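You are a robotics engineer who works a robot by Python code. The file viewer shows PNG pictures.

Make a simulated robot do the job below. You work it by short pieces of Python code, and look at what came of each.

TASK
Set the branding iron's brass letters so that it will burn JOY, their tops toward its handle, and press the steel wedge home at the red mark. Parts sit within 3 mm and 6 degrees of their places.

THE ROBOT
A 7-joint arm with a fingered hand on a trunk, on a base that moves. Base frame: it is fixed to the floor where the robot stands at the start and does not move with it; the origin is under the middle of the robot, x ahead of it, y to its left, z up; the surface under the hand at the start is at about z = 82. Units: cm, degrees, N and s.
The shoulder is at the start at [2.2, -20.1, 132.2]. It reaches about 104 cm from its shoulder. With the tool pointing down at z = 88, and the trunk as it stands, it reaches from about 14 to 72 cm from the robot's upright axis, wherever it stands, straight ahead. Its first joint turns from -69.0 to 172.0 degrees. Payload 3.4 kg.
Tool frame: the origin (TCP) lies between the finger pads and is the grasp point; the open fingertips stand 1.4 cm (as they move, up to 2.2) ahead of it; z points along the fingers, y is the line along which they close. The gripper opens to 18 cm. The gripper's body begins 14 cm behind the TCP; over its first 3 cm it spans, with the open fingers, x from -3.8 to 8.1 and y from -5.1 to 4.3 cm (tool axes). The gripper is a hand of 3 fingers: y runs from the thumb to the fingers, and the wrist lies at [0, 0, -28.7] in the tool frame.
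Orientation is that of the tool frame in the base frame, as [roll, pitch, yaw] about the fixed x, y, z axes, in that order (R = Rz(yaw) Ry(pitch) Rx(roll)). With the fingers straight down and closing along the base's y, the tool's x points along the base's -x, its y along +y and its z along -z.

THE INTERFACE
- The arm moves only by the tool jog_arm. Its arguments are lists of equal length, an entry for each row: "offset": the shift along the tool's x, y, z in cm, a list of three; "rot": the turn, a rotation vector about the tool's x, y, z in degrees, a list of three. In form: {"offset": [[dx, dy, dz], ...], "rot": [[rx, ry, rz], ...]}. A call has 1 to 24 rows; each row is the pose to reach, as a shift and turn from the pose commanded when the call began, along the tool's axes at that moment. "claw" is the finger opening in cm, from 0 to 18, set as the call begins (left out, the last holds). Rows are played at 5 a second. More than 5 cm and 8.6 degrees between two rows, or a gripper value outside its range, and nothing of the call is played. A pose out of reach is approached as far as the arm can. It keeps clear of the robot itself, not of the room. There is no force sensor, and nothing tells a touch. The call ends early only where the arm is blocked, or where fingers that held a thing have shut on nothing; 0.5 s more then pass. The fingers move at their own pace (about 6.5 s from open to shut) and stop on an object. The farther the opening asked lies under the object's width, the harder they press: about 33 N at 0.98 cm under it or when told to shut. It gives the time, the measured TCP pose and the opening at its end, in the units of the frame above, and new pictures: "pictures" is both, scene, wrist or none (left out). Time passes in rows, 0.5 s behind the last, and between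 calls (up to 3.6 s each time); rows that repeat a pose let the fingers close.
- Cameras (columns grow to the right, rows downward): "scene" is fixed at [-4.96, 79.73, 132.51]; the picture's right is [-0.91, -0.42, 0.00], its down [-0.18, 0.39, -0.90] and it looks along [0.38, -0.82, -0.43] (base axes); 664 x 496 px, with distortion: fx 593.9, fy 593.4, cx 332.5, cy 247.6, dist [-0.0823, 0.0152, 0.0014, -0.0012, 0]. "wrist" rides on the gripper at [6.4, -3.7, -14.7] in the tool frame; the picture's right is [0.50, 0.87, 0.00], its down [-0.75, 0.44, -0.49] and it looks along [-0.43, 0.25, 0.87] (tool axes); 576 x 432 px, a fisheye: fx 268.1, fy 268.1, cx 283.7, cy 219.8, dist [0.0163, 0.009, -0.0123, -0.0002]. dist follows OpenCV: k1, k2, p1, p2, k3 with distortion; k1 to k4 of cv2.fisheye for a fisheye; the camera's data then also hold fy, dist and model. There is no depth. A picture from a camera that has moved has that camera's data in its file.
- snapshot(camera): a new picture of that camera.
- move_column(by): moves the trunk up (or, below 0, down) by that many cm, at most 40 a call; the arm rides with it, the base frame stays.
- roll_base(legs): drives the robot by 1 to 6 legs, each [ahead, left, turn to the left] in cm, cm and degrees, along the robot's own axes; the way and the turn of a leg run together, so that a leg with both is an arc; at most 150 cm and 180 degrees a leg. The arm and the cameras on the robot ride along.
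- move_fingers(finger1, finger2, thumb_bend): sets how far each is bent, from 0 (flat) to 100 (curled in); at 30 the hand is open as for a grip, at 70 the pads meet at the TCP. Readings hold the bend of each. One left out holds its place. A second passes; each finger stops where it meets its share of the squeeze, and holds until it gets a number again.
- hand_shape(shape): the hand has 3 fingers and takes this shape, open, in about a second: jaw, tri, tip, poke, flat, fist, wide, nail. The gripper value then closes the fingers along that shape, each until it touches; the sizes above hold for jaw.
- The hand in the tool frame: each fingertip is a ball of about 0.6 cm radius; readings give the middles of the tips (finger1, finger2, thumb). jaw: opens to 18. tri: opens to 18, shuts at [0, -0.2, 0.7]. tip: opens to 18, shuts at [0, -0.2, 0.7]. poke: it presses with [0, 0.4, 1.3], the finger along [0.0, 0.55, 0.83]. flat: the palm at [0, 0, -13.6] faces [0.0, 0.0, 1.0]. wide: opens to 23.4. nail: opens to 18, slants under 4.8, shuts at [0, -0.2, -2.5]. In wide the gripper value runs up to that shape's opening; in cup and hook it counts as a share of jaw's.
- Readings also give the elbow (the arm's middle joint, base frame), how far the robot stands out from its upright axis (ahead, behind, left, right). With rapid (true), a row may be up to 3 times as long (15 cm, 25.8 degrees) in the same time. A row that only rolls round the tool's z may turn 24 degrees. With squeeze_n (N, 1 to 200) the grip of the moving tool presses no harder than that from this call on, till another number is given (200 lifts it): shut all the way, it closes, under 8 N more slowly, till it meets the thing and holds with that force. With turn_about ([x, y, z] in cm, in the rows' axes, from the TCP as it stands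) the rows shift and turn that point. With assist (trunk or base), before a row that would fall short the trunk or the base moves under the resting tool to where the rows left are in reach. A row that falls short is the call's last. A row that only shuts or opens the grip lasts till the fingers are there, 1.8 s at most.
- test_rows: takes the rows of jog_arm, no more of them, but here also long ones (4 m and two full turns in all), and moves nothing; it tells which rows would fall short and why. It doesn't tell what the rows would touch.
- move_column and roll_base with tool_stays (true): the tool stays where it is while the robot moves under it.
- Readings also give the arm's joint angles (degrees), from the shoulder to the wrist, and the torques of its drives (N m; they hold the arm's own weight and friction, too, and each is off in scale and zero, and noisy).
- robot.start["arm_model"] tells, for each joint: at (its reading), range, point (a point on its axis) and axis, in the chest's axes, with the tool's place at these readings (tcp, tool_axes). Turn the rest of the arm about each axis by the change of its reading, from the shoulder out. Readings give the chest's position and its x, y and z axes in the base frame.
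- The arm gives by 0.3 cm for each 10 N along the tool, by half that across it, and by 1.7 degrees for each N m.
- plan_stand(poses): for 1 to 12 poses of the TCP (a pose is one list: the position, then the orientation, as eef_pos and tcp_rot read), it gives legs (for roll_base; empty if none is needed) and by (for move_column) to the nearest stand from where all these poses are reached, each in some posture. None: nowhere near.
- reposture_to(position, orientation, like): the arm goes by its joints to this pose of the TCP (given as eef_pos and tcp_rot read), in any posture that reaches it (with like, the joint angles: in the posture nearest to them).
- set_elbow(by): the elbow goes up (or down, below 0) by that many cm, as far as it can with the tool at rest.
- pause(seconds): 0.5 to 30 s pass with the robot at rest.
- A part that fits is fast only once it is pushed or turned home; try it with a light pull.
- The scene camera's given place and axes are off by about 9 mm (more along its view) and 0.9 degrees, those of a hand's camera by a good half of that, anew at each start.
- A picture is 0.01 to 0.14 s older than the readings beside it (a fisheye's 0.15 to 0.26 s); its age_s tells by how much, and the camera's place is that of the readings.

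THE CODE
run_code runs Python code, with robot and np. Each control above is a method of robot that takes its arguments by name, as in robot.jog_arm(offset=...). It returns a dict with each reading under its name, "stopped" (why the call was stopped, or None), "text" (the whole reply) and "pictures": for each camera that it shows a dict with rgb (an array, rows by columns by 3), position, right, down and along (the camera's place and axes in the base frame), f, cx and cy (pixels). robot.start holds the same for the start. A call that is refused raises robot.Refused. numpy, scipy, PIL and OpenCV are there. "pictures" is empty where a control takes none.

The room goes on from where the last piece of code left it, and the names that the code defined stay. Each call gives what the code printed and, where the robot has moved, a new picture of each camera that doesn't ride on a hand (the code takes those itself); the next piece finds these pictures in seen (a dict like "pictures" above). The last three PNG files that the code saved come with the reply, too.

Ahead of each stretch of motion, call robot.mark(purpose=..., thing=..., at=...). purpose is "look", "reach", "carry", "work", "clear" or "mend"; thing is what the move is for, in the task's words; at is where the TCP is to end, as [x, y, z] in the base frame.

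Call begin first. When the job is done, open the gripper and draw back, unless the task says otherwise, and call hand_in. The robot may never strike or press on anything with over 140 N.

Request:
begin()

```text
The code runs in /workdir/runs/start0.
t: 0.0
eef_pos: [44.05, 4.81, 113.21]
tcp_rot: [179.9, -0.1, -179.9]
grip_width: 17.99
shape: jaw
bend: [30.0, 30.0, 30.0]
fingertips: [[8.28, 4.71, 0.7], [-8.27, 4.84, 0.7], [-0.05, -9.63, 0.67]]
joint angles: [96.1, 19.4, -82.2, 95.8, -83.8, 99.0, 167.3]
joint torques: [15.75, 0.1, 6.82, -1.12, 1.15, -0.01, -0.26]
elbow: [39.24, -30.15, 136.29]
trunk travel left (down, up): [-42.7, 11.5]
robot x, y, heading: [-0.21, -0.09, 0.1]
stands out: [55.1, 25.6, 23.9, 37.0]
chest position: [0.63, -0.34, 132.22]
chest axes: [[0.9999, 0.0, -0.0113], [0.0, 1.0, 0.0025], [0.0113, -0.0025, 0.9999]]
at 0 s; pictures: scene
```

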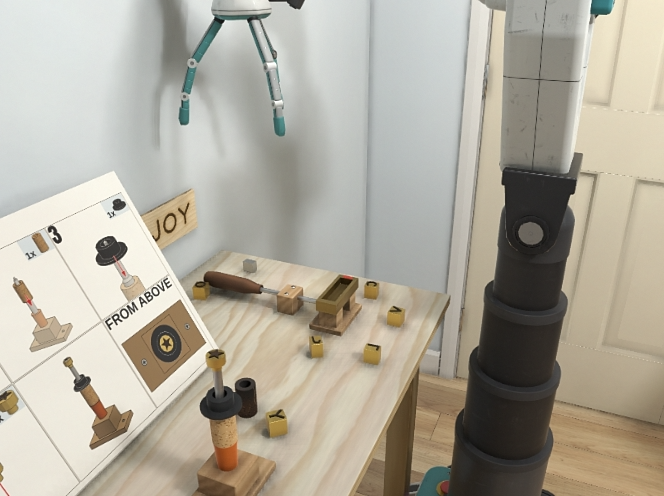

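```python
from PIL import Image
import cv2
print(robot.start.keys())
print(robot.start['arm_model'])
s=robot.snapshot(camera='scene'); w=robot.snapshot(camera='wrist')
print(s['text']); print(w['text'])
S=s['pictures']['scene']; W=w['pictures']['wrist']
print({k:v for k,v in S.items() if k!='rgb'});print({k:v for k,v in W.items() if k!='rgb'})
Image.fromarray(S['rgb']).crop((170,230,470,460)).resize((1500,1150),Image.LANCZOS).save('s.png')
Image.fromarray(W['rgb']).resize((1152,864),Image.LANCZOS).save('w.png')
```

```text
dict_keys(['stopped', 'text', 't', 'eef_pos', 'tcp_rot', 'grip_width', 'shape', 'bend', 'fingertips', 'joint angles', 'joint torques', 'elbow', 'trunk travel left (down, up)', 'robot x, y, heading', 'stands out', 'chest position', 'chest axes', 'pictures', 'arm_model'])
{'at': [96.12, 19.35, -82.24, 95.84, -83.78, 99.05, 167.33], 'range': [[-66.0, 170.0], [-23.0, 147.0], [-147.0, 147.0], [2.0, 144.0], [-164.0, 164.0], [-115.0, 115.0], [-172.0, 172.0]], 'point': [[1.58, -12.27, 0.09], [1.58, -19.77, 0.11], [12.4, -23.59, 1.31], [38.66, -29.51, 4.66], [44.2, -19.3, 6.83], [42.91, 5.44, 10.51], [42.98, 5.42, 5.01]], 'axis': [[0.0, -1.0, 0.0025], [0.1097, -0.0025, -0.994], [0.9378, -0.3312, 0.1043], [-0.1532, -0.1249, 0.9803], [0.2146, 0.9641, 0.1564], [-0.9755, 0.2194, -0.0139], [0.0134, -0.004, -0.9999]], 'slides': [False, False, False, False, False, False, False], 'tcp': [43.29, 5.33, -18.21], 'tool_axes': [[-0.9999, 0.0, -0.0134], [0.0, 1.0, -0.004], [0.0134, -0.004, -0.9999]]}
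taken
taken
{'position': array([ -4.96,  79.73, 132.51]), 'right': array([-0.907 , -0.4212,  0.    ]), 'down': array([-0.182 ,  0.392 , -0.9018]), 'along': array([ 0.3798, -0.8179, -0.4322]), 'f': 593.9, 'cx': 332.5, 'cy': 247.6, 'fy': 593.4, 'dist': array([-0.0823,  0.0152,  0.0014, -0.0012,  0.    ]), 'model': 'radial', 'age_s': 0.026}
{'position': array([ 37.8 ,   1.04, 127.95]), 'right': array([-0.4991,  0.8665,  0.0014]), 'down': array([0.7545, 0.4337, 0.4927]), 'along': array([ 0.4263,  0.247 , -0.8703]), 'f': 268.1, 'cx': 283.7, 'cy': 219.8, 'fy': 268.1, 'dist': array([ 0.0163,  0.009 , -0.0123, -0.0002]), 'model': 'fisheye', 'age_s': 0.174}
at 0 s; pictures: s.png, w.png
```

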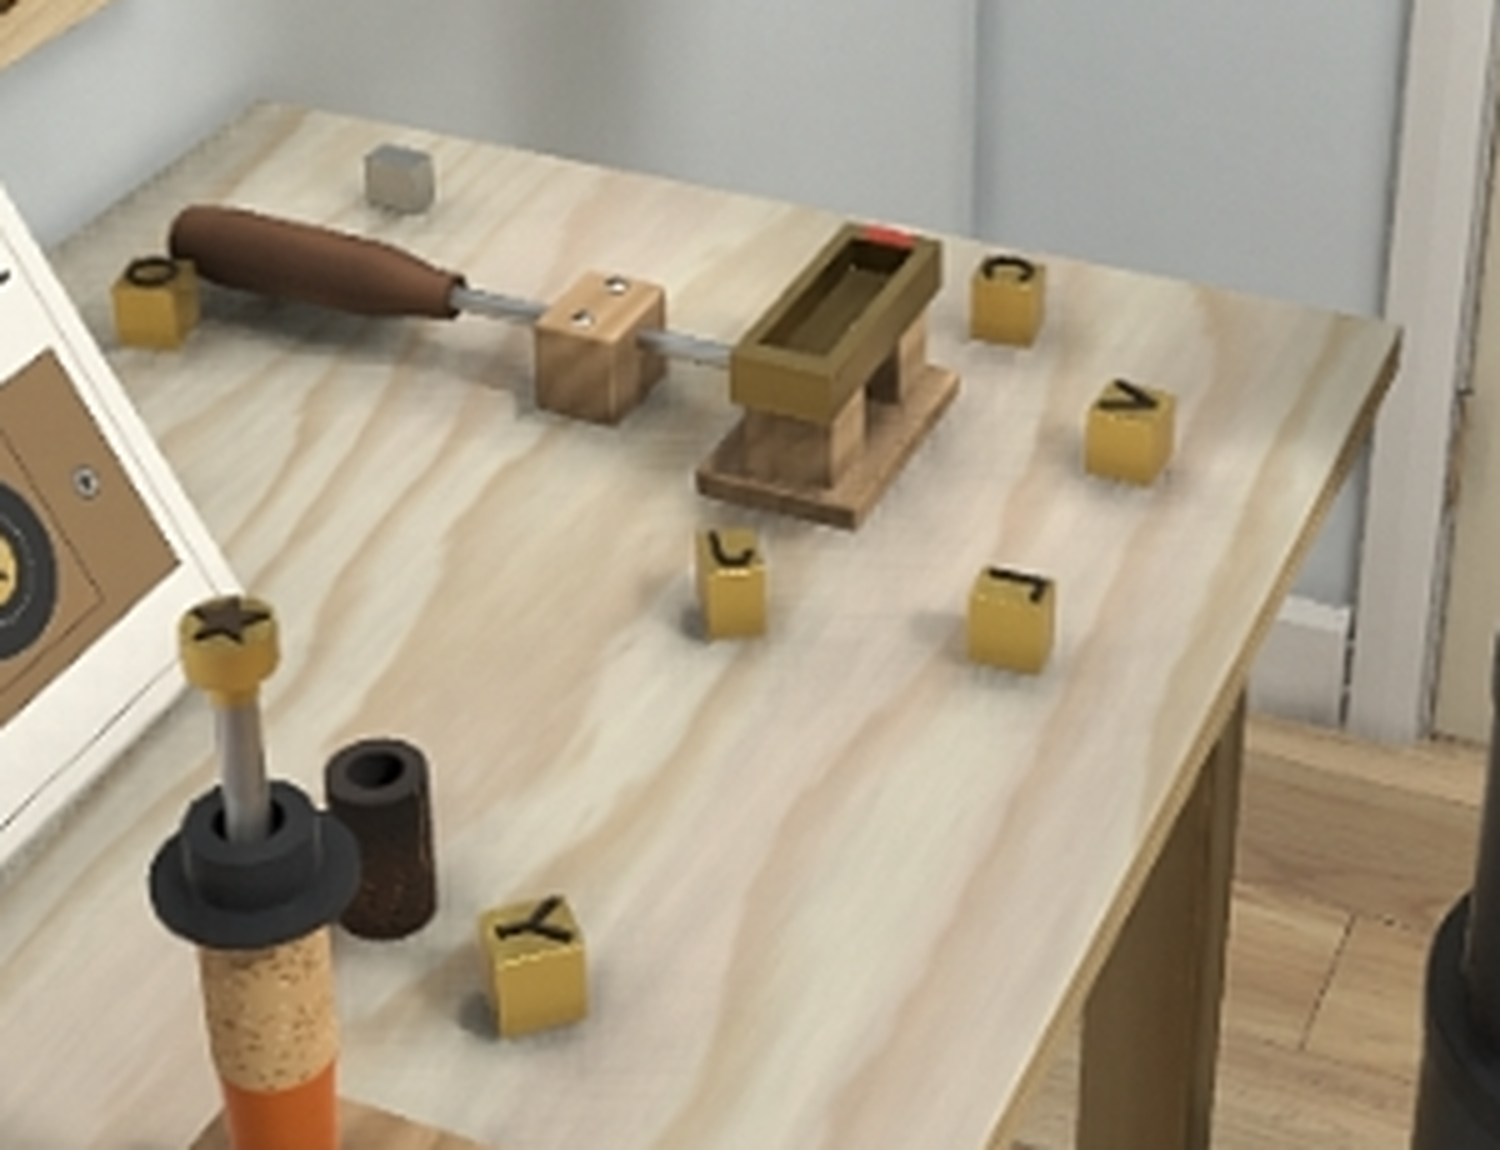

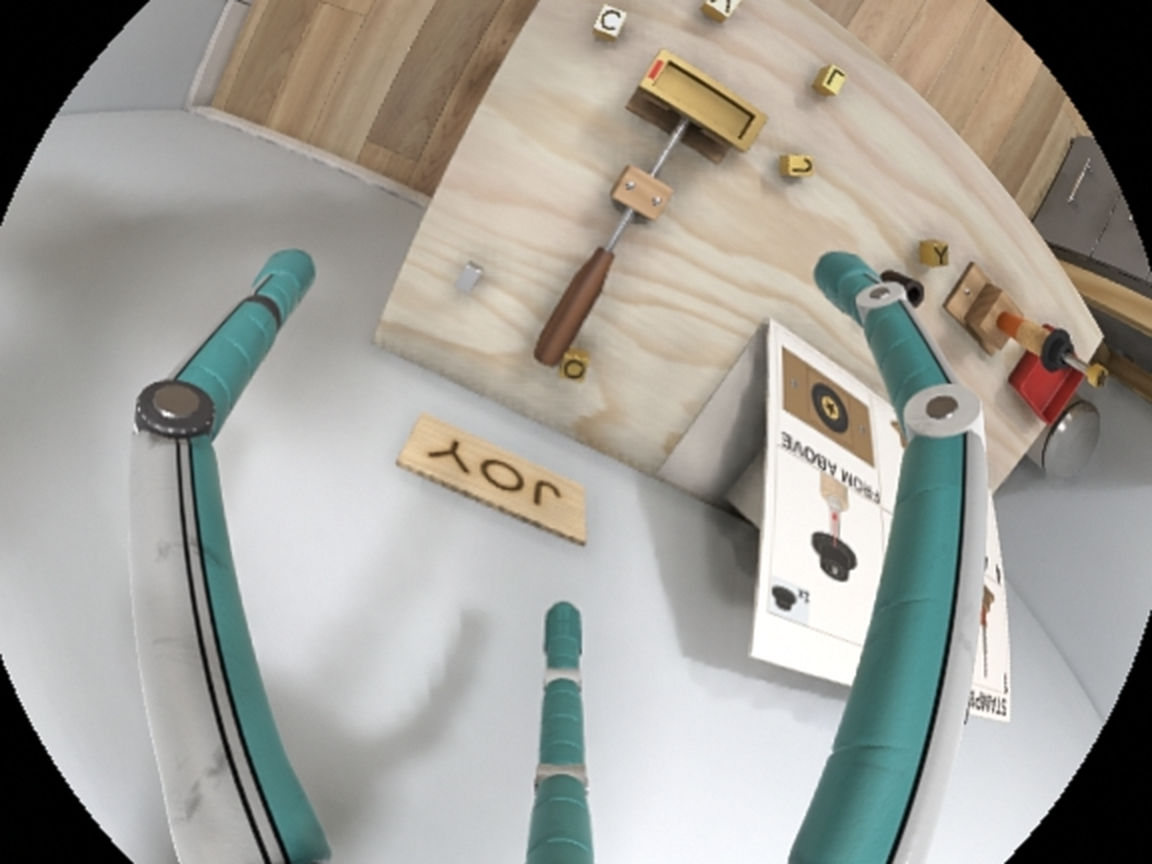

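```python
from scipy.spatial.transform import Rotation as Rot
def Kof(C): return np.array([[C['f'],0,C['cx']],[0,C['fy'],C['cy']],[0,0,1.]])
def Rof(C):
    R=np.array([C['right'],C['down'],C['along']]).T
    u,_,vt=np.linalg.svd(R); return u@vt
def ray(C,uv):
    p=np.array(uv,float).reshape(-1,1,2)
    if C['model']=='fisheye': n=cv2.fisheye.undistortPoints(p,Kof(C),np.array(C['dist'],float))
    else: n=cv2.undistortPoints(p,Kof(C),np.array(C['dist'],float))
    n=n.reshape(-1,2); d=np.c_[n,np.ones(len(n))]@Rof(C).T
    d/=np.linalg.norm(d,axis=1)[:,None]
    return d if np.ndim(uv)>1 else d[0]
def proj(C,P):
    Q=(np.array(P,float).reshape(-1,3)-C['position'])@Rof(C)
    if C['model']=='fisheye':
        r=np.hypot(Q[:,0],Q[:,1])+1e-12; th=np.arctan2(r,Q[:,2]); k=C['dist']
        td=th*(1+k[0]*th**2+k[1]*th**4+k[2]*th**6+k[3]*th**8)
        o=np.c_[C['f']*td*Q[:,0]/r+C['cx'],C['fy']*td*Q[:,1]/r+C['cy']]
    else:
        o=cv2.projectPoints(Q.reshape(-1,1,3),np.zeros(3),np.zeros(3),Kof(C),np.array(C['dist'],float))[0].reshape(-1,2)
    return o if np.ndim(P)>1 else o[0]
def onz(C,uv,z):
    d=ray(C,uv); t=(z-C['position'][2])/d[...,2]
    return C['position']+d*np.array(t)[...,None]
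def tri(obs):
    A=np.zeros((3,3));b=np.zeros(3)
    for C,uv in obs:
        d=ray(C,uv);M=np.eye(3)-np.outer(d,d);A+=M;b+=M@C['position']
    p=np.linalg.solve(A,b)
    return p,[float(np.linalg.norm(np.cross(p-C['position'],ray(C,uv)))) for C,uv in obs]
def zoom(C,box,k,name,grid=10):
    from PIL import ImageDraw
    im=Image.fromarray(C['rgb']).crop(box).resize(((box[2]-box[0])*k,(box[3]-box[1])*k),Image.BICUBIC)
    d=ImageDraw.Draw(im)
    if grid:
        for u in range(-(-box[0]//grid)*grid,box[2],grid):
            x=(u-box[0]+.5)*k; d.line([x,0,x,8],fill='red'); d.text((x+2,8),str(u),fill='red')
        for v in range(-(-box[1]//grid)*grid,box[3],grid):
            y=(v-box[1]+.5)*k; d.line([0,y,8,y],fill='red'); d.text((10,y-4),str(v),fill='red')
    if name: im.save(name)
    return im
def ortho(C,cx,cy,z,half,ppc,name=None,grid=1):
    # top view: up = +x, left = +y
    from PIL import ImageDraw
    hx,hy=(half,half) if np.isscalar(half) else half
    nr=int(2*hx*ppc); nc=int(2*hy*ppc)
    X=cx+hx-(np.arange(nr)+.5)/ppc; Y=cy+hy-(np.arange(nc)+.5)/ppc
    XX,YY=np.meshgrid(X,Y,indexing='ij')
    uv=proj(C,np.c_[XX.ravel(),YY.ravel(),np.full(XX.size,z)]).reshape(nr,nc,2).astype(np.float32)
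    im=Image.fromarray(cv2.remap(C['rgb'],uv[...,0],uv[...,1],cv2.INTER_CUBIC))
    d=ImageDraw.Draw(im)
    if grid:
        for x in np.arange(np.ceil((cx-hx)/grid)*grid,cx+hx,grid):
            r=(cx+hx-x)*ppc; d.line([0,r,8,r],fill='red'); d.text((10,r-5),'%g'%x,fill='red')
            for y in np.arange(np.ceil((cy-hy)/grid)*grid,cy+hy,grid):
                c=(cy+hy-y)*ppc; d.ellipse([c-1,r-1,c+1,r+1],fill='blue')
        for y in np.arange(np.ceil((cy-hy)/grid)*grid,cy+hy,grid):
            c=(cy+hy-y)*ppc; d.line([c,0,c,8],fill='red'); d.text((c-5,10),'%g'%y,fill='red')
    if name: im.save(name)
    return im
np.set_printoptions(precision=2,suppress=True)
S0,W0=S,W
sc=lambda x,y:(170+x/5-.5,230+y/5-.5)
wc=lambda x,y:(x/2-.5,y/2-.5)
for n,a,b in [('C',(1008,270),(610,20)),('L',(1015,582),(832,78)),('J',(730,550),(798,166)),('Y',(533,922),(938,255)),('O',(152,272),(574,368)),('red',(888,237),(656,69)),('scr1',(617,285),(629,185)),('scr2',(583,318),(657,202)),('wedge',(398,155),(468,277))]:
    print(n,tri([(S,sc(*a)),(W,wc(*b))]))
zoom(W,(270,0,440,120),8,'w.png')
ortho(W,47,2,84.5,(22,32),20,'o.png',grid=5)
zoom(S,(295,265,415,375),10,'s.png')
```

```text
C (array([25.93, -2.08, 84.02]), [0.037661140749494504, 0.03766114074949209])
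L (array([19.05, 15.06, 84.27]), [0.13371103791001016, 0.13371103791001054])
J (array([27.22, 16.79, 84.08]), [0.2533111913180355, 0.25331119131803576])
Y (array([24.43, 33.14, 84.45]), [0.34605953442040716, 0.3460595344204192])
O (array([52.38, 10.1 , 84.01]), [0.356158969333512, 0.3561589693335261])
red (array([28.25,  2.81, 87.15]), [0.07055125681157307, 0.07055125681157079])
scr1 (array([36.68,  5.88, 84.97]), [0.21052226483058634, 0.21052226483058897])
scr2 (array([36.62,  8.4 , 85.07]), [0.27143465404075484, 0.27143465404074685])
wedge (array([49.89, -1.65, 83.48]), [0.2072360874506718, 0.207236087450667])
at 0 s; pictures: w.png, o.png, s.png
```

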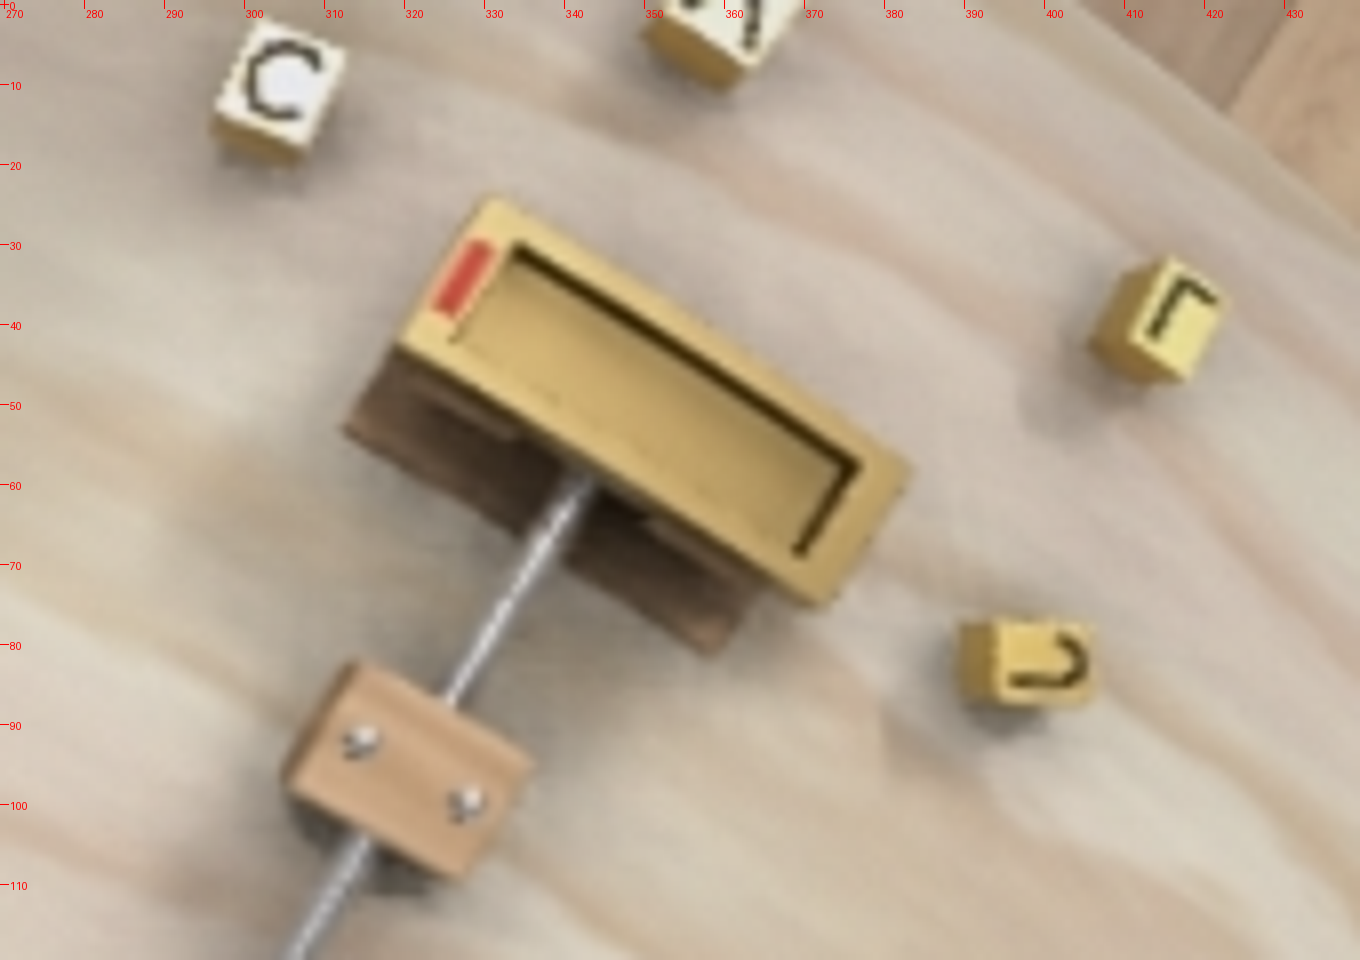

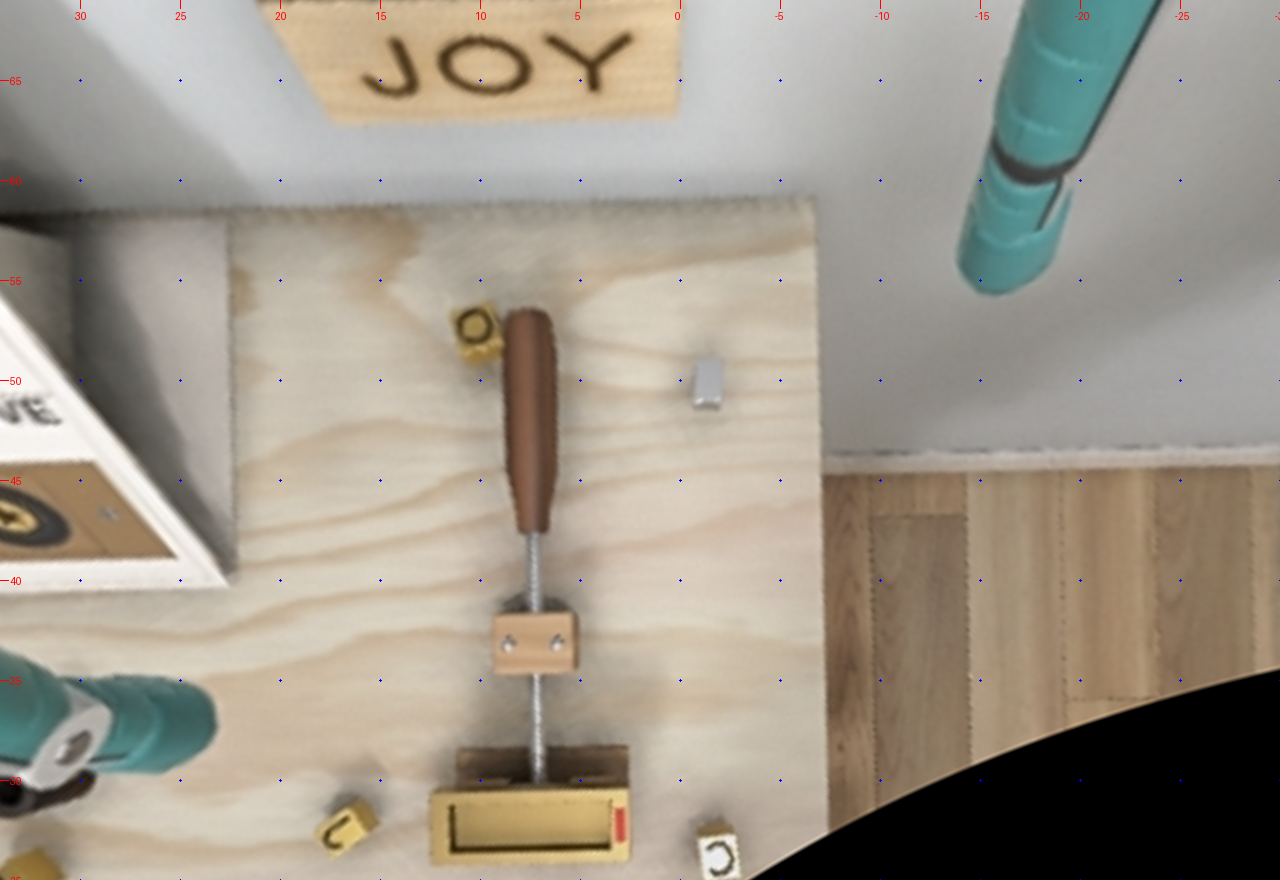

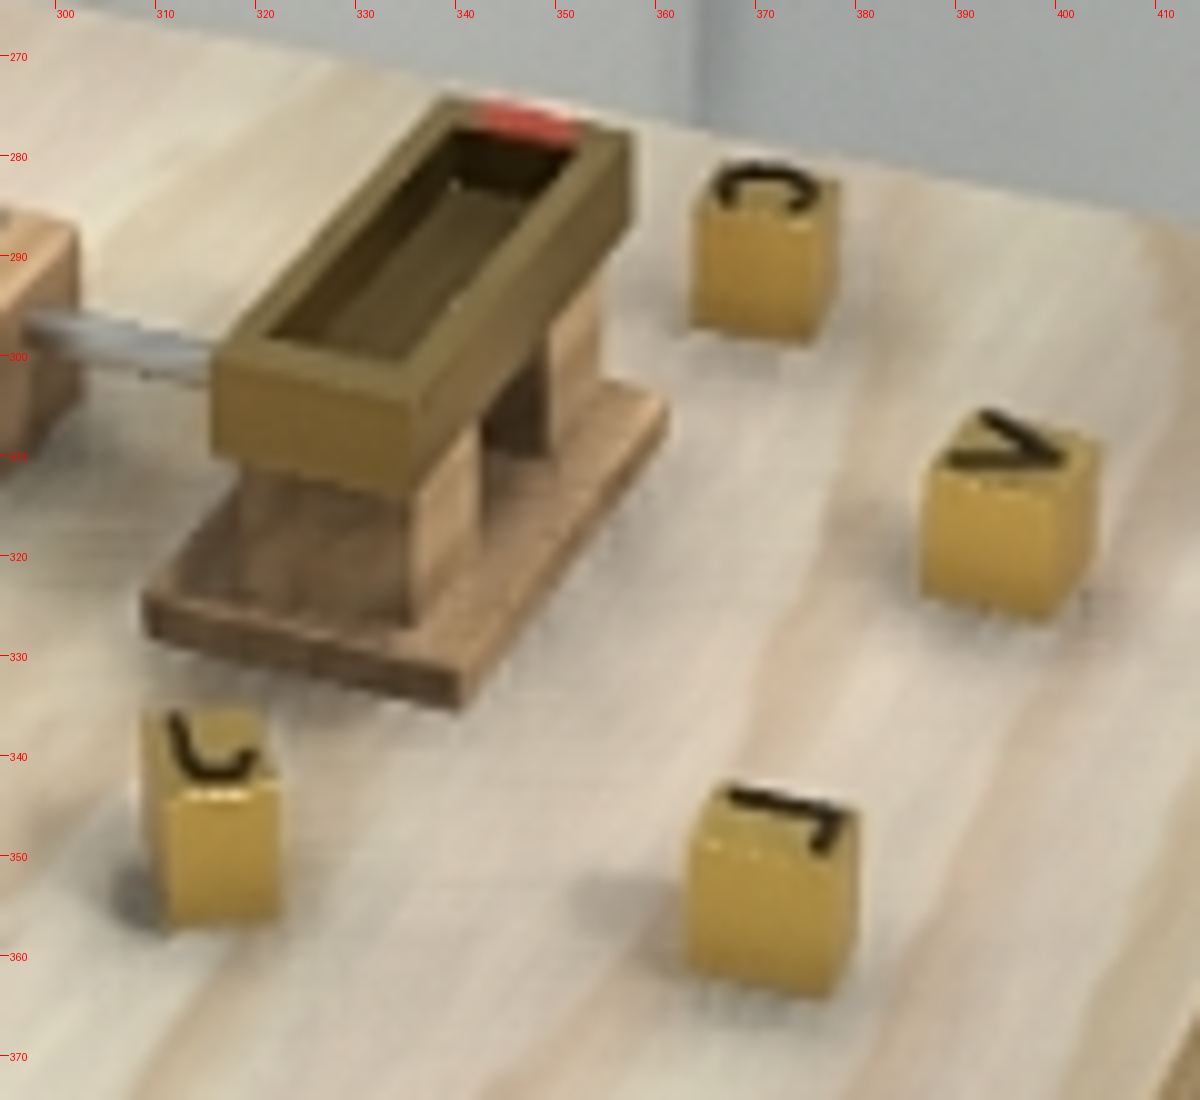

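```python
a=zoom(S,(185,250,275,310),10,None); b=zoom(S,(190,340,300,450),7,None)
im=Image.new('RGB',(900+770,770)); im.paste(a,(0,0)); im.paste(b,(900,0)); im.save('s.png')
a=zoom(W,(220,115,310,200),9,None); b=zoom(W,(430,105,560,205),7,None)
im=Image.new('RGB',(810+910,770)); im.paste(a,(0,0)); im.paste(b,(810,0)); im.save('w.png')
def pair(Cs,cx,cy,z,half,ppc):
    ims=[ortho(C,cx,cy,z,half,ppc) for C in Cs]
    im=Image.new('RGB',(ims[0].width,sum(i.height for i in ims)))
    for k,i in enumerate(ims): im.paste(i,(0,k*i.height))
    return im
def hcat(ims,name):
    im=Image.new('RGB',(sum(i.width for i in ims),max(i.height for i in ims)));x=0
    for i in ims: im.paste(i,(x,0)); x+=i.width
    im.save(name)
hcat([pair([W,S],*p,3,65) for p in [(24.4,33.1,84.4),(52.4,10.1,84.1),(27.2,16.8,84.1),(49.9,-1.65,83.6)]],'o.png')
```

```text
at 0 s; pictures: s.png, w.png, o.png
```

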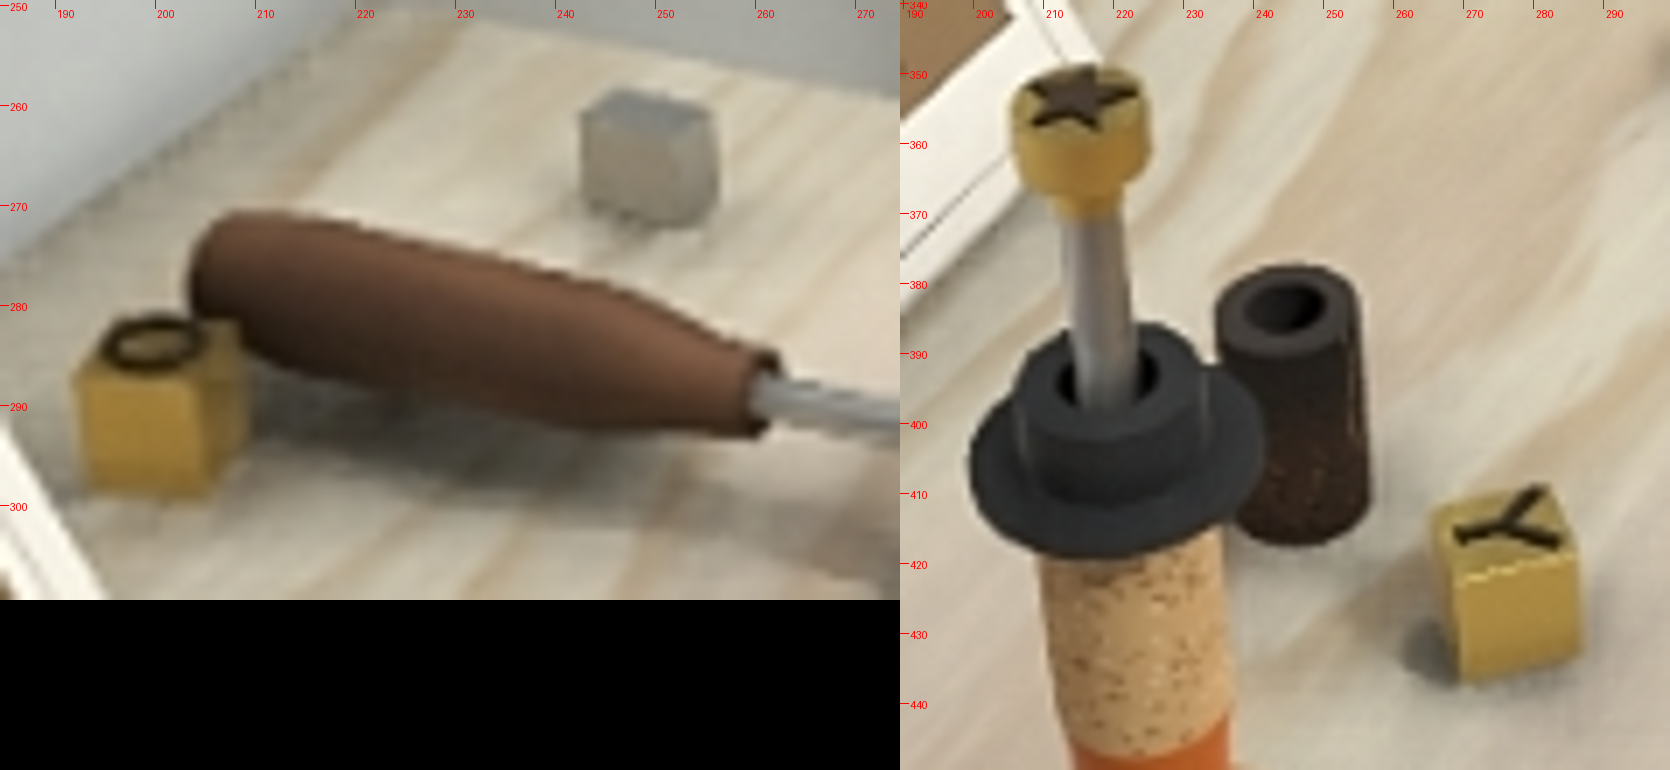

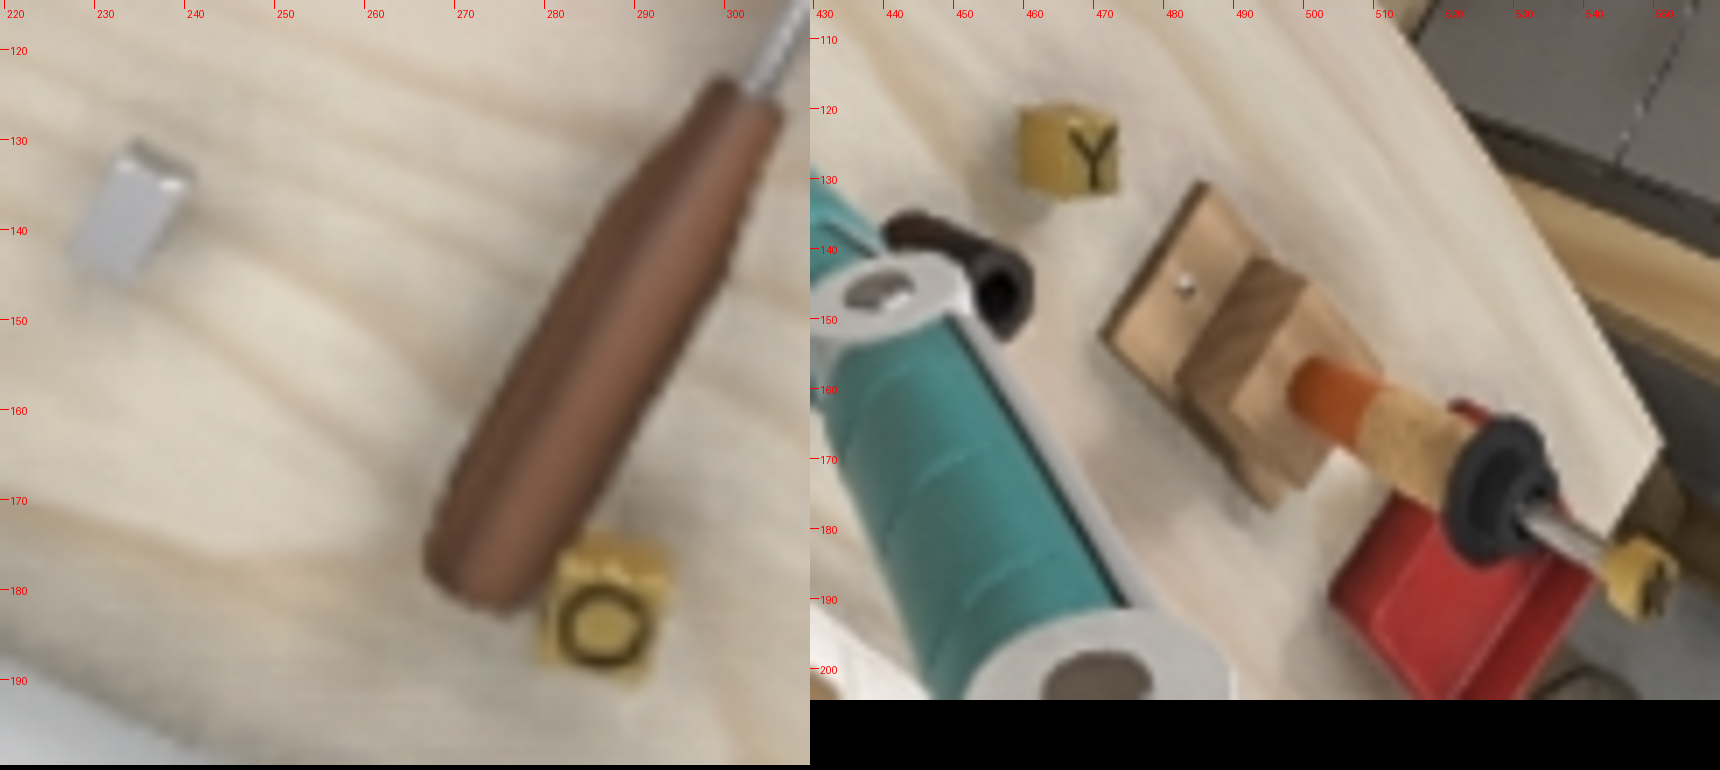

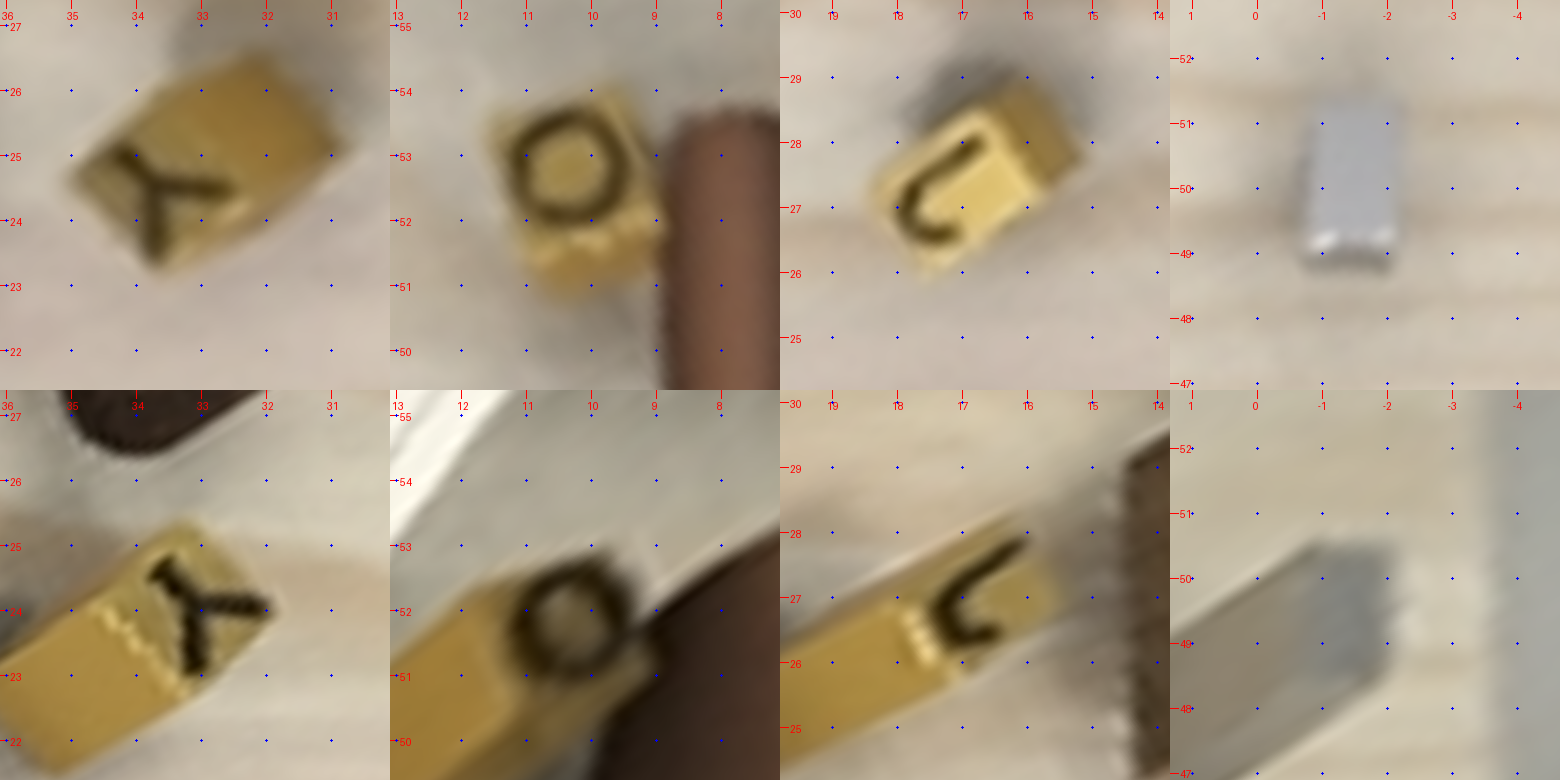

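```python
for n,a,b in [('handle tip',(206,276.5),(271.5,179.5)),('handle front',(260.5,288.5),(302.5,124.5)),('cyl top',(244.5,383.5),(456.5,146)),('star',(215.5,353.5),(550.5,188)),
 ('hc red/handle',(338.5,274),(318.7,42.5)),('hc red/near',(358,277.5),(331.3,23.5)),('hc far/handle',(315.5,299.8),(371.8,75.8)),('hc far/near',(336,304.3),(384,57.8)),
 ('in red/handle',(339.5,277.3),(325.8,42)),('in red/near',(352,279.5),(334.2,29.5)),('in far/handle',(321.3,298),(369.8,69.3)),('in far/near',(334.8,300.7),(377.2,57.2)),
 ('board top corner',(114,172),(376,328)),('table corner',(222,250),(188,171)),('sign top r',(191,188),(198.5,231)),('sign bot r',(198,228),(211,207))]:
    print(n,tri([(S,a),(W,b)]))
def Rdown(h):
    # tool pointing down, tool y has heading h (deg)
    y=np.array([np.cos(np.radians(h)),np.sin(np.radians(h)),0]); z=np.array([0,0,-1.]); return np.array([np.cross(y,z),y,z]).T
def eul(R): return Rot.from_matrix(R).as_euler('xyz',degrees=True)
def Rm(e): return Rot.from_euler('xyz',e,degrees=True).as_matrix()
st=robot.start
AM=st['arm_model']
def fk(q,rd):
    T=np.eye(4); pts=[]
    for i in range(7):
        a=np.array(AM['axis'][i]);a=a/np.linalg.norm(a);p=np.array(AM['point'][i])
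        pts.append(T[:3,:3]@p+T[:3,3])
        R=Rot.from_rotvec(a*np.radians(q[i]-AM['at'][i])).as_matrix()
        Ti=np.eye(4);Ti[:3,:3]=R;Ti[:3,3]=p-R@p;T=T@Ti
    Rc=np.array(rd['chest axes']).T; pc=np.array(rd['chest position'])
    return pc+Rc@(T[:3,:3]@np.array(AM['tcp'])+T[:3,3]), Rc@T[:3,:3]@np.array(AM['tool_axes']).T,[pc+Rc@p for p in pts]
print(fk(st['joint angles'],st))
p0=np.array(st['eef_pos']);R0=Rm(st['tcp_rot'])
for nm,p in [('Y',(24.3,33.3,84.5)),('slot',(28.2,8,89)),('O',(52.4,10.2,84.5)),('J',(27.2,17,84.5)),('W',(50,-1.5,84))]:
    for dh in (-170,-135,-90,-45,0,45,90,135,170):
        r=robot.test_rows(offset=[list(R0.T@(np.array(p)-p0))],rot=[[0,0,-dh]])
        print(nm,90+dh,r['text'][:200].replace('\n',' '))
```

```text
9.7 , 138.5 ]), array([ 43.7 ,   5.03, 142.27]), array([ 43.71,   5.03, 136.77])])
Y -80 would fall short: row 1 (row 1: joint 3, 7 at its end (1 is at the shoulder); short by 35.5 cm and 135.0 degrees; another posture of the arm reaches the last pose; with assist the robot looks for a pl
Y -45 would fall short: row 1 (row 1: joint 3, 7 at its end (1 is at the shoulder); short by 32.9 cm and 99.0 degrees; another posture of the arm reaches the last pose; with assist the robot looks for a pla
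Y 0 would fall short: row 1 (row 1: joint 2, 3, 7 at its end (1 is at the shoulder); short by 26.2 cm and 52.0 degrees; another posture of the arm reaches the last pose; with assist the robot looks for a 
Y 45 would fall short: row 1 (row 1: the arm would meet the robot's body; short by 22.9 cm and 22.0 degrees; another posture of the arm reaches the last pose; with assist the robot looks for a place from w
Y 90 would fall short: row 1 (row 1: joint 2, 7 at its end (1 is at the shoulder); short by 15.9 cm and 1.0 degrees; another posture of the arm reaches the last pose; with assist the robot looks for a plac
Y 135 every row is in reach fingertips at the last pose, as now bent (base frame): [[15.1, 30.9, 83.9], [26.8, 42.6, 83.9], [31.1, 26.6, 83.9]]
Y 180 every row is in reach fingertips at the last pose, as now bent (base frame): [[19.5, 25.0, 83.9], [19.5, 41.6, 83.9], [33.9, 33.3, 83.9]]
Y 225 every row is in reach fingertips at the last pose, as now bent (base frame): [[26.8, 24.1, 83.9], [15.1, 35.8, 83.9], [31.1, 40.1, 83.9]]
Y 260 every row is in reach fingertips at the last pose, as now bent (base frame): [[31.7, 27.2, 83.9], [15.3, 30.1, 83.9], [26.0, 42.8, 83.9]]
slot -80 would fall short: row 1 (row 1: joint 3, 7 at its end (1 is at the shoulder); short by 23.5 cm and 137.0 degrees; another posture of the arm reaches the last pose; with assist the robot looks for a pl
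slot -45 would fall short: row 1 (row 1: joint 3, 7 at its end (1 is at the shoulder); short by 22.2 cm and 102.0 degrees; another posture of the arm reaches the last pose; with assist the robot looks for a pl
slot 0 would fall short: row 1 (row 1: joint 3, 7 at its end (1 is at the shoulder); short by 19.5 cm and 60.0 degrees; another posture of the arm reaches the last pose; with assist the robot looks for a pla
slot 45 would fall short: row 1 (row 1: joint 3, 7 at its end (1 is at the shoulder); short by 14.4 cm and 22.0 degrees; another posture of the arm reaches the last pose; with assist the robot looks for a pla
slot 90 would fall short: row 1 (row 1: joint 3, 7 at its end (1 is at the shoulder); short by 3.0 cm and 0.0 degrees; another posture of the arm reaches the last pose; with assist the robot looks for a place
slot 135 every row is in reach fingertips at the last pose, as now bent (base frame): [[18.9, 5.6, 88.4], [30.7, 17.3, 88.4], [35.0, 1.3, 88.4]]
slot 180 every row is in reach fingertips at the last pose, as now bent (base frame): [[23.4, -0.2, 88.4], [23.4, 16.4, 88.4], [37.8, 8.1, 88.4]]
slot 225 every row is in reach fingertips at the last pose, as now bent (base frame): [[30.7, -1.2, 88.4], [18.9, 10.5, 88.4], [35.0, 14.8, 88.4]]
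slot 260 every row is in reach fingertips at the last pose, as now bent (base frame): [[35.5, 1.9, 88.4], [19.2, 4.8, 88.4], [29.9, 17.5, 88.4]]
O -80 would fall short: row 1 (row 1: joint 3, 7 at its end (1 is at the shoulder); short by 24.1 cm and 135.0 degrees; another posture of the arm reaches the last pose; with assist the robot looks for a pl
O -45 would fall short: row 1 (row 1: joint 3, 7 at its end (1 is at the shoulder); short by 22.6 cm and 101.0 degrees; another posture of the arm reaches the last pose; with assist the robot looks for a pl
O 0 would fall short: row 1 (row 1: joint 3, 7 at its end (1 is at the shoulder); short by 19.2 cm and 57.0 degrees; another posture of the arm reaches the last pose; with assist the robot looks for a pla
O 45 would fall short: row 1 (row 1: joint 3, 7 at its end (1 is at the shoulder); short by 9.8 cm and 15.0 degrees; another posture of the arm reaches the last pose; with assist the robot looks for a plac
O 90 every row is in reach fingertips at the last pose, as now bent (base frame): [[44.1, 15.0, 84.0], [60.7, 15.0, 84.0], [52.4, 0.6, 84.0]]
O 135 every row is in reach fingertips at the last pose, as now bent (base frame): [[43.1, 7.7, 84.0], [54.9, 19.5, 84.0], [59.2, 3.4, 84.0]]
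O 180 every row is in reach fingertips at the last pose, as now bent (base frame): [[47.6, 1.9, 84.0], [47.6, 18.5, 84.0], [62.0, 10.2, 84.0]]
O 225 every row is in reach fingertips at the last pose, as now bent (base frame): [[54.9, 0.9, 84.0], [43.1, 12.7, 84.0], [59.2, 17.0, 84.0]]
O 260 every row is in reach fingertips at the last pose, as now bent (base frame): [[59.7, 4.0, 84.0], [43.4, 6.9, 84.0], [54.1, 19.7, 84.0]]
J -80 would fall short: row 1 (row 1: joint 3, 7 at its end (1 is at the shoulder); short by 28.5 cm and 137.0 degrees; another posture of the arm reaches the last pose; with assist the robot looks for a pl
J -45 would fall short: row 1 (row 1: joint 3, 7 at its end (1 is at the shoulder); short by 26.9 cm and 102.0 degrees; another posture of the arm reaches the last pose; with assist the robot looks for a pl
J 0 would fall short: row 1 (row 1: joint 3, 7 at its end (1 is at the shoulder); short by 23.6 cm and 60.0 degrees; another posture of the arm reaches the last pose; with assist the robot looks for a pla
J 45 would fall short: row 1 (row 1: joint 3, 7 at its end (1 is at the shoulder); short by 16.6 cm and 21.0 degrees; another posture of the arm reaches the last pose; with assist the robot looks for a pla
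J 90 would fall short: row 1 (row 1: joint 2, 7 at its end (1 is at the shoulder); short by 5.7 cm and 1.0 degrees; another posture of the arm reaches the last pose; with assist the robot looks for a place
J 135 every row is in reach fingertips at the last pose, as now bent (base frame): [[17.9, 14.6, 83.9], [29.7, 26.3, 83.9], [34.0, 10.3, 83.9]]
J 180 every row is in reach fingertips at the last pose, as now bent (base frame): [[22.4, 8.7, 83.9], [22.4, 25.3, 83.9], [36.8, 17.0, 83.9]]
J 225 every row is in reach fingertips at the last pose, as now bent (base frame): [[29.7, 7.8, 83.9], [17.9, 19.5, 83.9], [34.0, 23.8, 83.9]]
J 260 every row is in reach fingertips at the last pose, as now bent (base frame): [[34.5, 10.9, 83.9], [18.2, 13.8, 83.9], [28.9, 26.5, 83.9]]
W -80 would fall short: row 1 (row 1: joint 3, 7 at its end (1 is at the shoulder); short by 24.4 cm and 136.0 degrees; another posture of the arm reaches the last pose; with assist the robot looks for a pl
W -45 would fall short: row 1 (row 1: joint 3, 7 at its end (1 is at the shoulder); short by 23.0 cm and 102.0 degrees; another posture of the arm reaches the last pose; with assist the robot looks for a pl
W 0 would fall short: row 1 (row 1: joint 3, 7 at its end (1 is at the shoulder); short by 19.8 cm and 58.0 degrees; another posture of the arm reaches the last pose; with assist the robot looks for a pla
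W 45 would fall short: row 1 (row 1: joint 3, 7 at its end (1 is at the shoulder); short by 11.8 cm and 18.0 degrees; another posture of the arm reaches the last pose; with assist the robot looks for a pla
W 90 every row is in reach fingertips at the last pose, as now bent (base frame): [[41.7, 3.3, 83.5], [58.3, 3.3, 83.5], [50.0, -11.1, 83.5]]
W 135 every row is in reach fingertips at the last pose, as now bent (base frame): [[40.7, -4.0, 83.5], [52.5, 7.8, 83.5], [56.8, -8.3, 83.5]]
W 180 every row is in reach fingertips at the last pose, as now bent (base frame): [[45.2, -9.8, 83.5], [45.2, 6.8, 83.5], [59.6, -1.5, 83.5]]
W 225 every row is in reach fingertips at the last pose, as now bent (base frame): [[52.5, -10.8, 83.5], [40.7, 1.0, 83.5], [56.8, 5.3, 83.5]]
W 260 every row is in reach fingertips at the last pose, as now bent (base frame): [[57.3, -7.7, 83.5], [41.0, -4.8, 83.5], [51.6, 8.0, 83.5]]
at 0 s; pictures: scene
```

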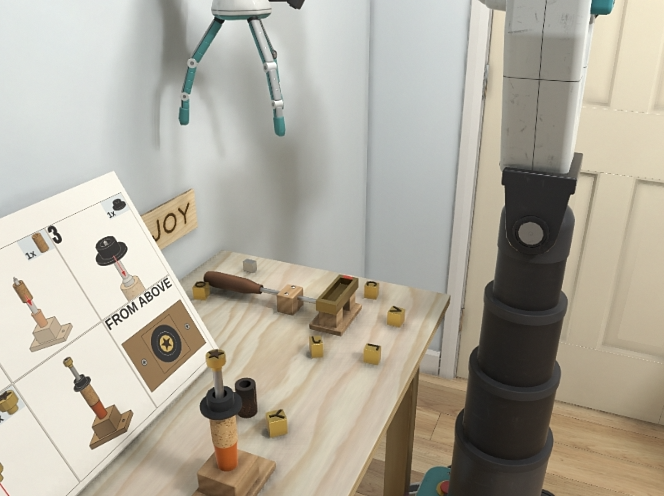

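```python
for n,a,b in [('handle tip',(206,276.5),(271.5,179.5)),('handle front',(260.5,288.5),(302.5,124.5)),('cyl top',(244.5,383.5),(456.5,146)),('star',(215.5,353.5),(550.5,188)),
 ('hc red/handle',(338.5,274),(318.7,42.5)),('hc red/near',(358,277.5),(331.3,23.5)),('hc far/handle',(315.5,299.8),(371.8,75.8)),('hc far/near',(336,304.3),(384,57.8)),
 ('in red/handle',(339.5,277.3),(325.8,42)),('in red/near',(352,279.5),(334.2,29.5)),('in far/handle',(321.3,298),(369.8,69.3)),('in far/near',(334.8,300.7),(377.2,57.2)),
 ('board top corner',(114,172),(376,328)),('table corner',(222,250),(188,171)),('sign top r',(191,188),(198.5,231)),('sign bot r',(198,228),(211,207))]:
    p,e=tri([(S,a),(W,b)]);print(n,p,round(e[0],2))
print(fk(st['joint angles'],st))
tips=p0+np.array(st['fingertips'])@R0.T
print(tips); print(proj(S,tips)); print(proj(W,tips))
zoom(S,(160,0,320,150),7,'s.png')
```

```text
handle tip [53.04  7.45 83.98] 0.36
handle front [42.16  7.16 83.97] 0.26
cyl top [29.38 31.89 86.42] 0.27
star [ 24.09  43.63 100.19] 0.35
hc red/handle [30.02  2.4  87.07] 0.12
hc red/near [26.54  2.43 87.23] 0.09
hc far/handle [29.74 11.57 87.22] 0.23
hc far/near [26.3  11.61 87.33] 0.18
in red/handle [29.41  3.24 87.02] 0.08
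in red/near [27.15  3.28 87.17] 0.03
in far/handle [29.12 10.78 87.26] 0.19
in far/near [26.89 10.71 87.31] 0.16
board top corner [ 54.23  23.49 108.11] 0.8
table corner [59.99 -6.96 81.34] 0.47
sign top r [60.15  0.2  96.82] 0.41
sign bot r [59.94  0.12 89.13] 0.72
(array([ 43.77,   5.04, 113.55]), array([[-1.,  0.,  0.],
       [ 0.,  1.,  0.],
       [-0.,  0., -1.]]), [array([  2.21, -12.61, 132.26]), array([  2.21, -20.11, 132.26]), array([ 13.04, -23.94, 133.33]), array([ 39.33, -29.89, 136.36]), array([ 44.91, -19.7 , 138.5 ]), array([ 43.7 ,   5.03, 142.27]), array([ 43.71,   5.03, 136.77])])
[[ 35.76   9.51 112.53]
 [ 52.31   9.67 112.5 ]
 [ 44.12  -4.82 112.52]]
[[279.12 125.03]
 [181.93 114.67]
 [277.97 100.57]]
[[418.55 131.4 ]
 [286.21 304.27]
 [150.07 132.73]]
at 0 s; pictures: s.png
```

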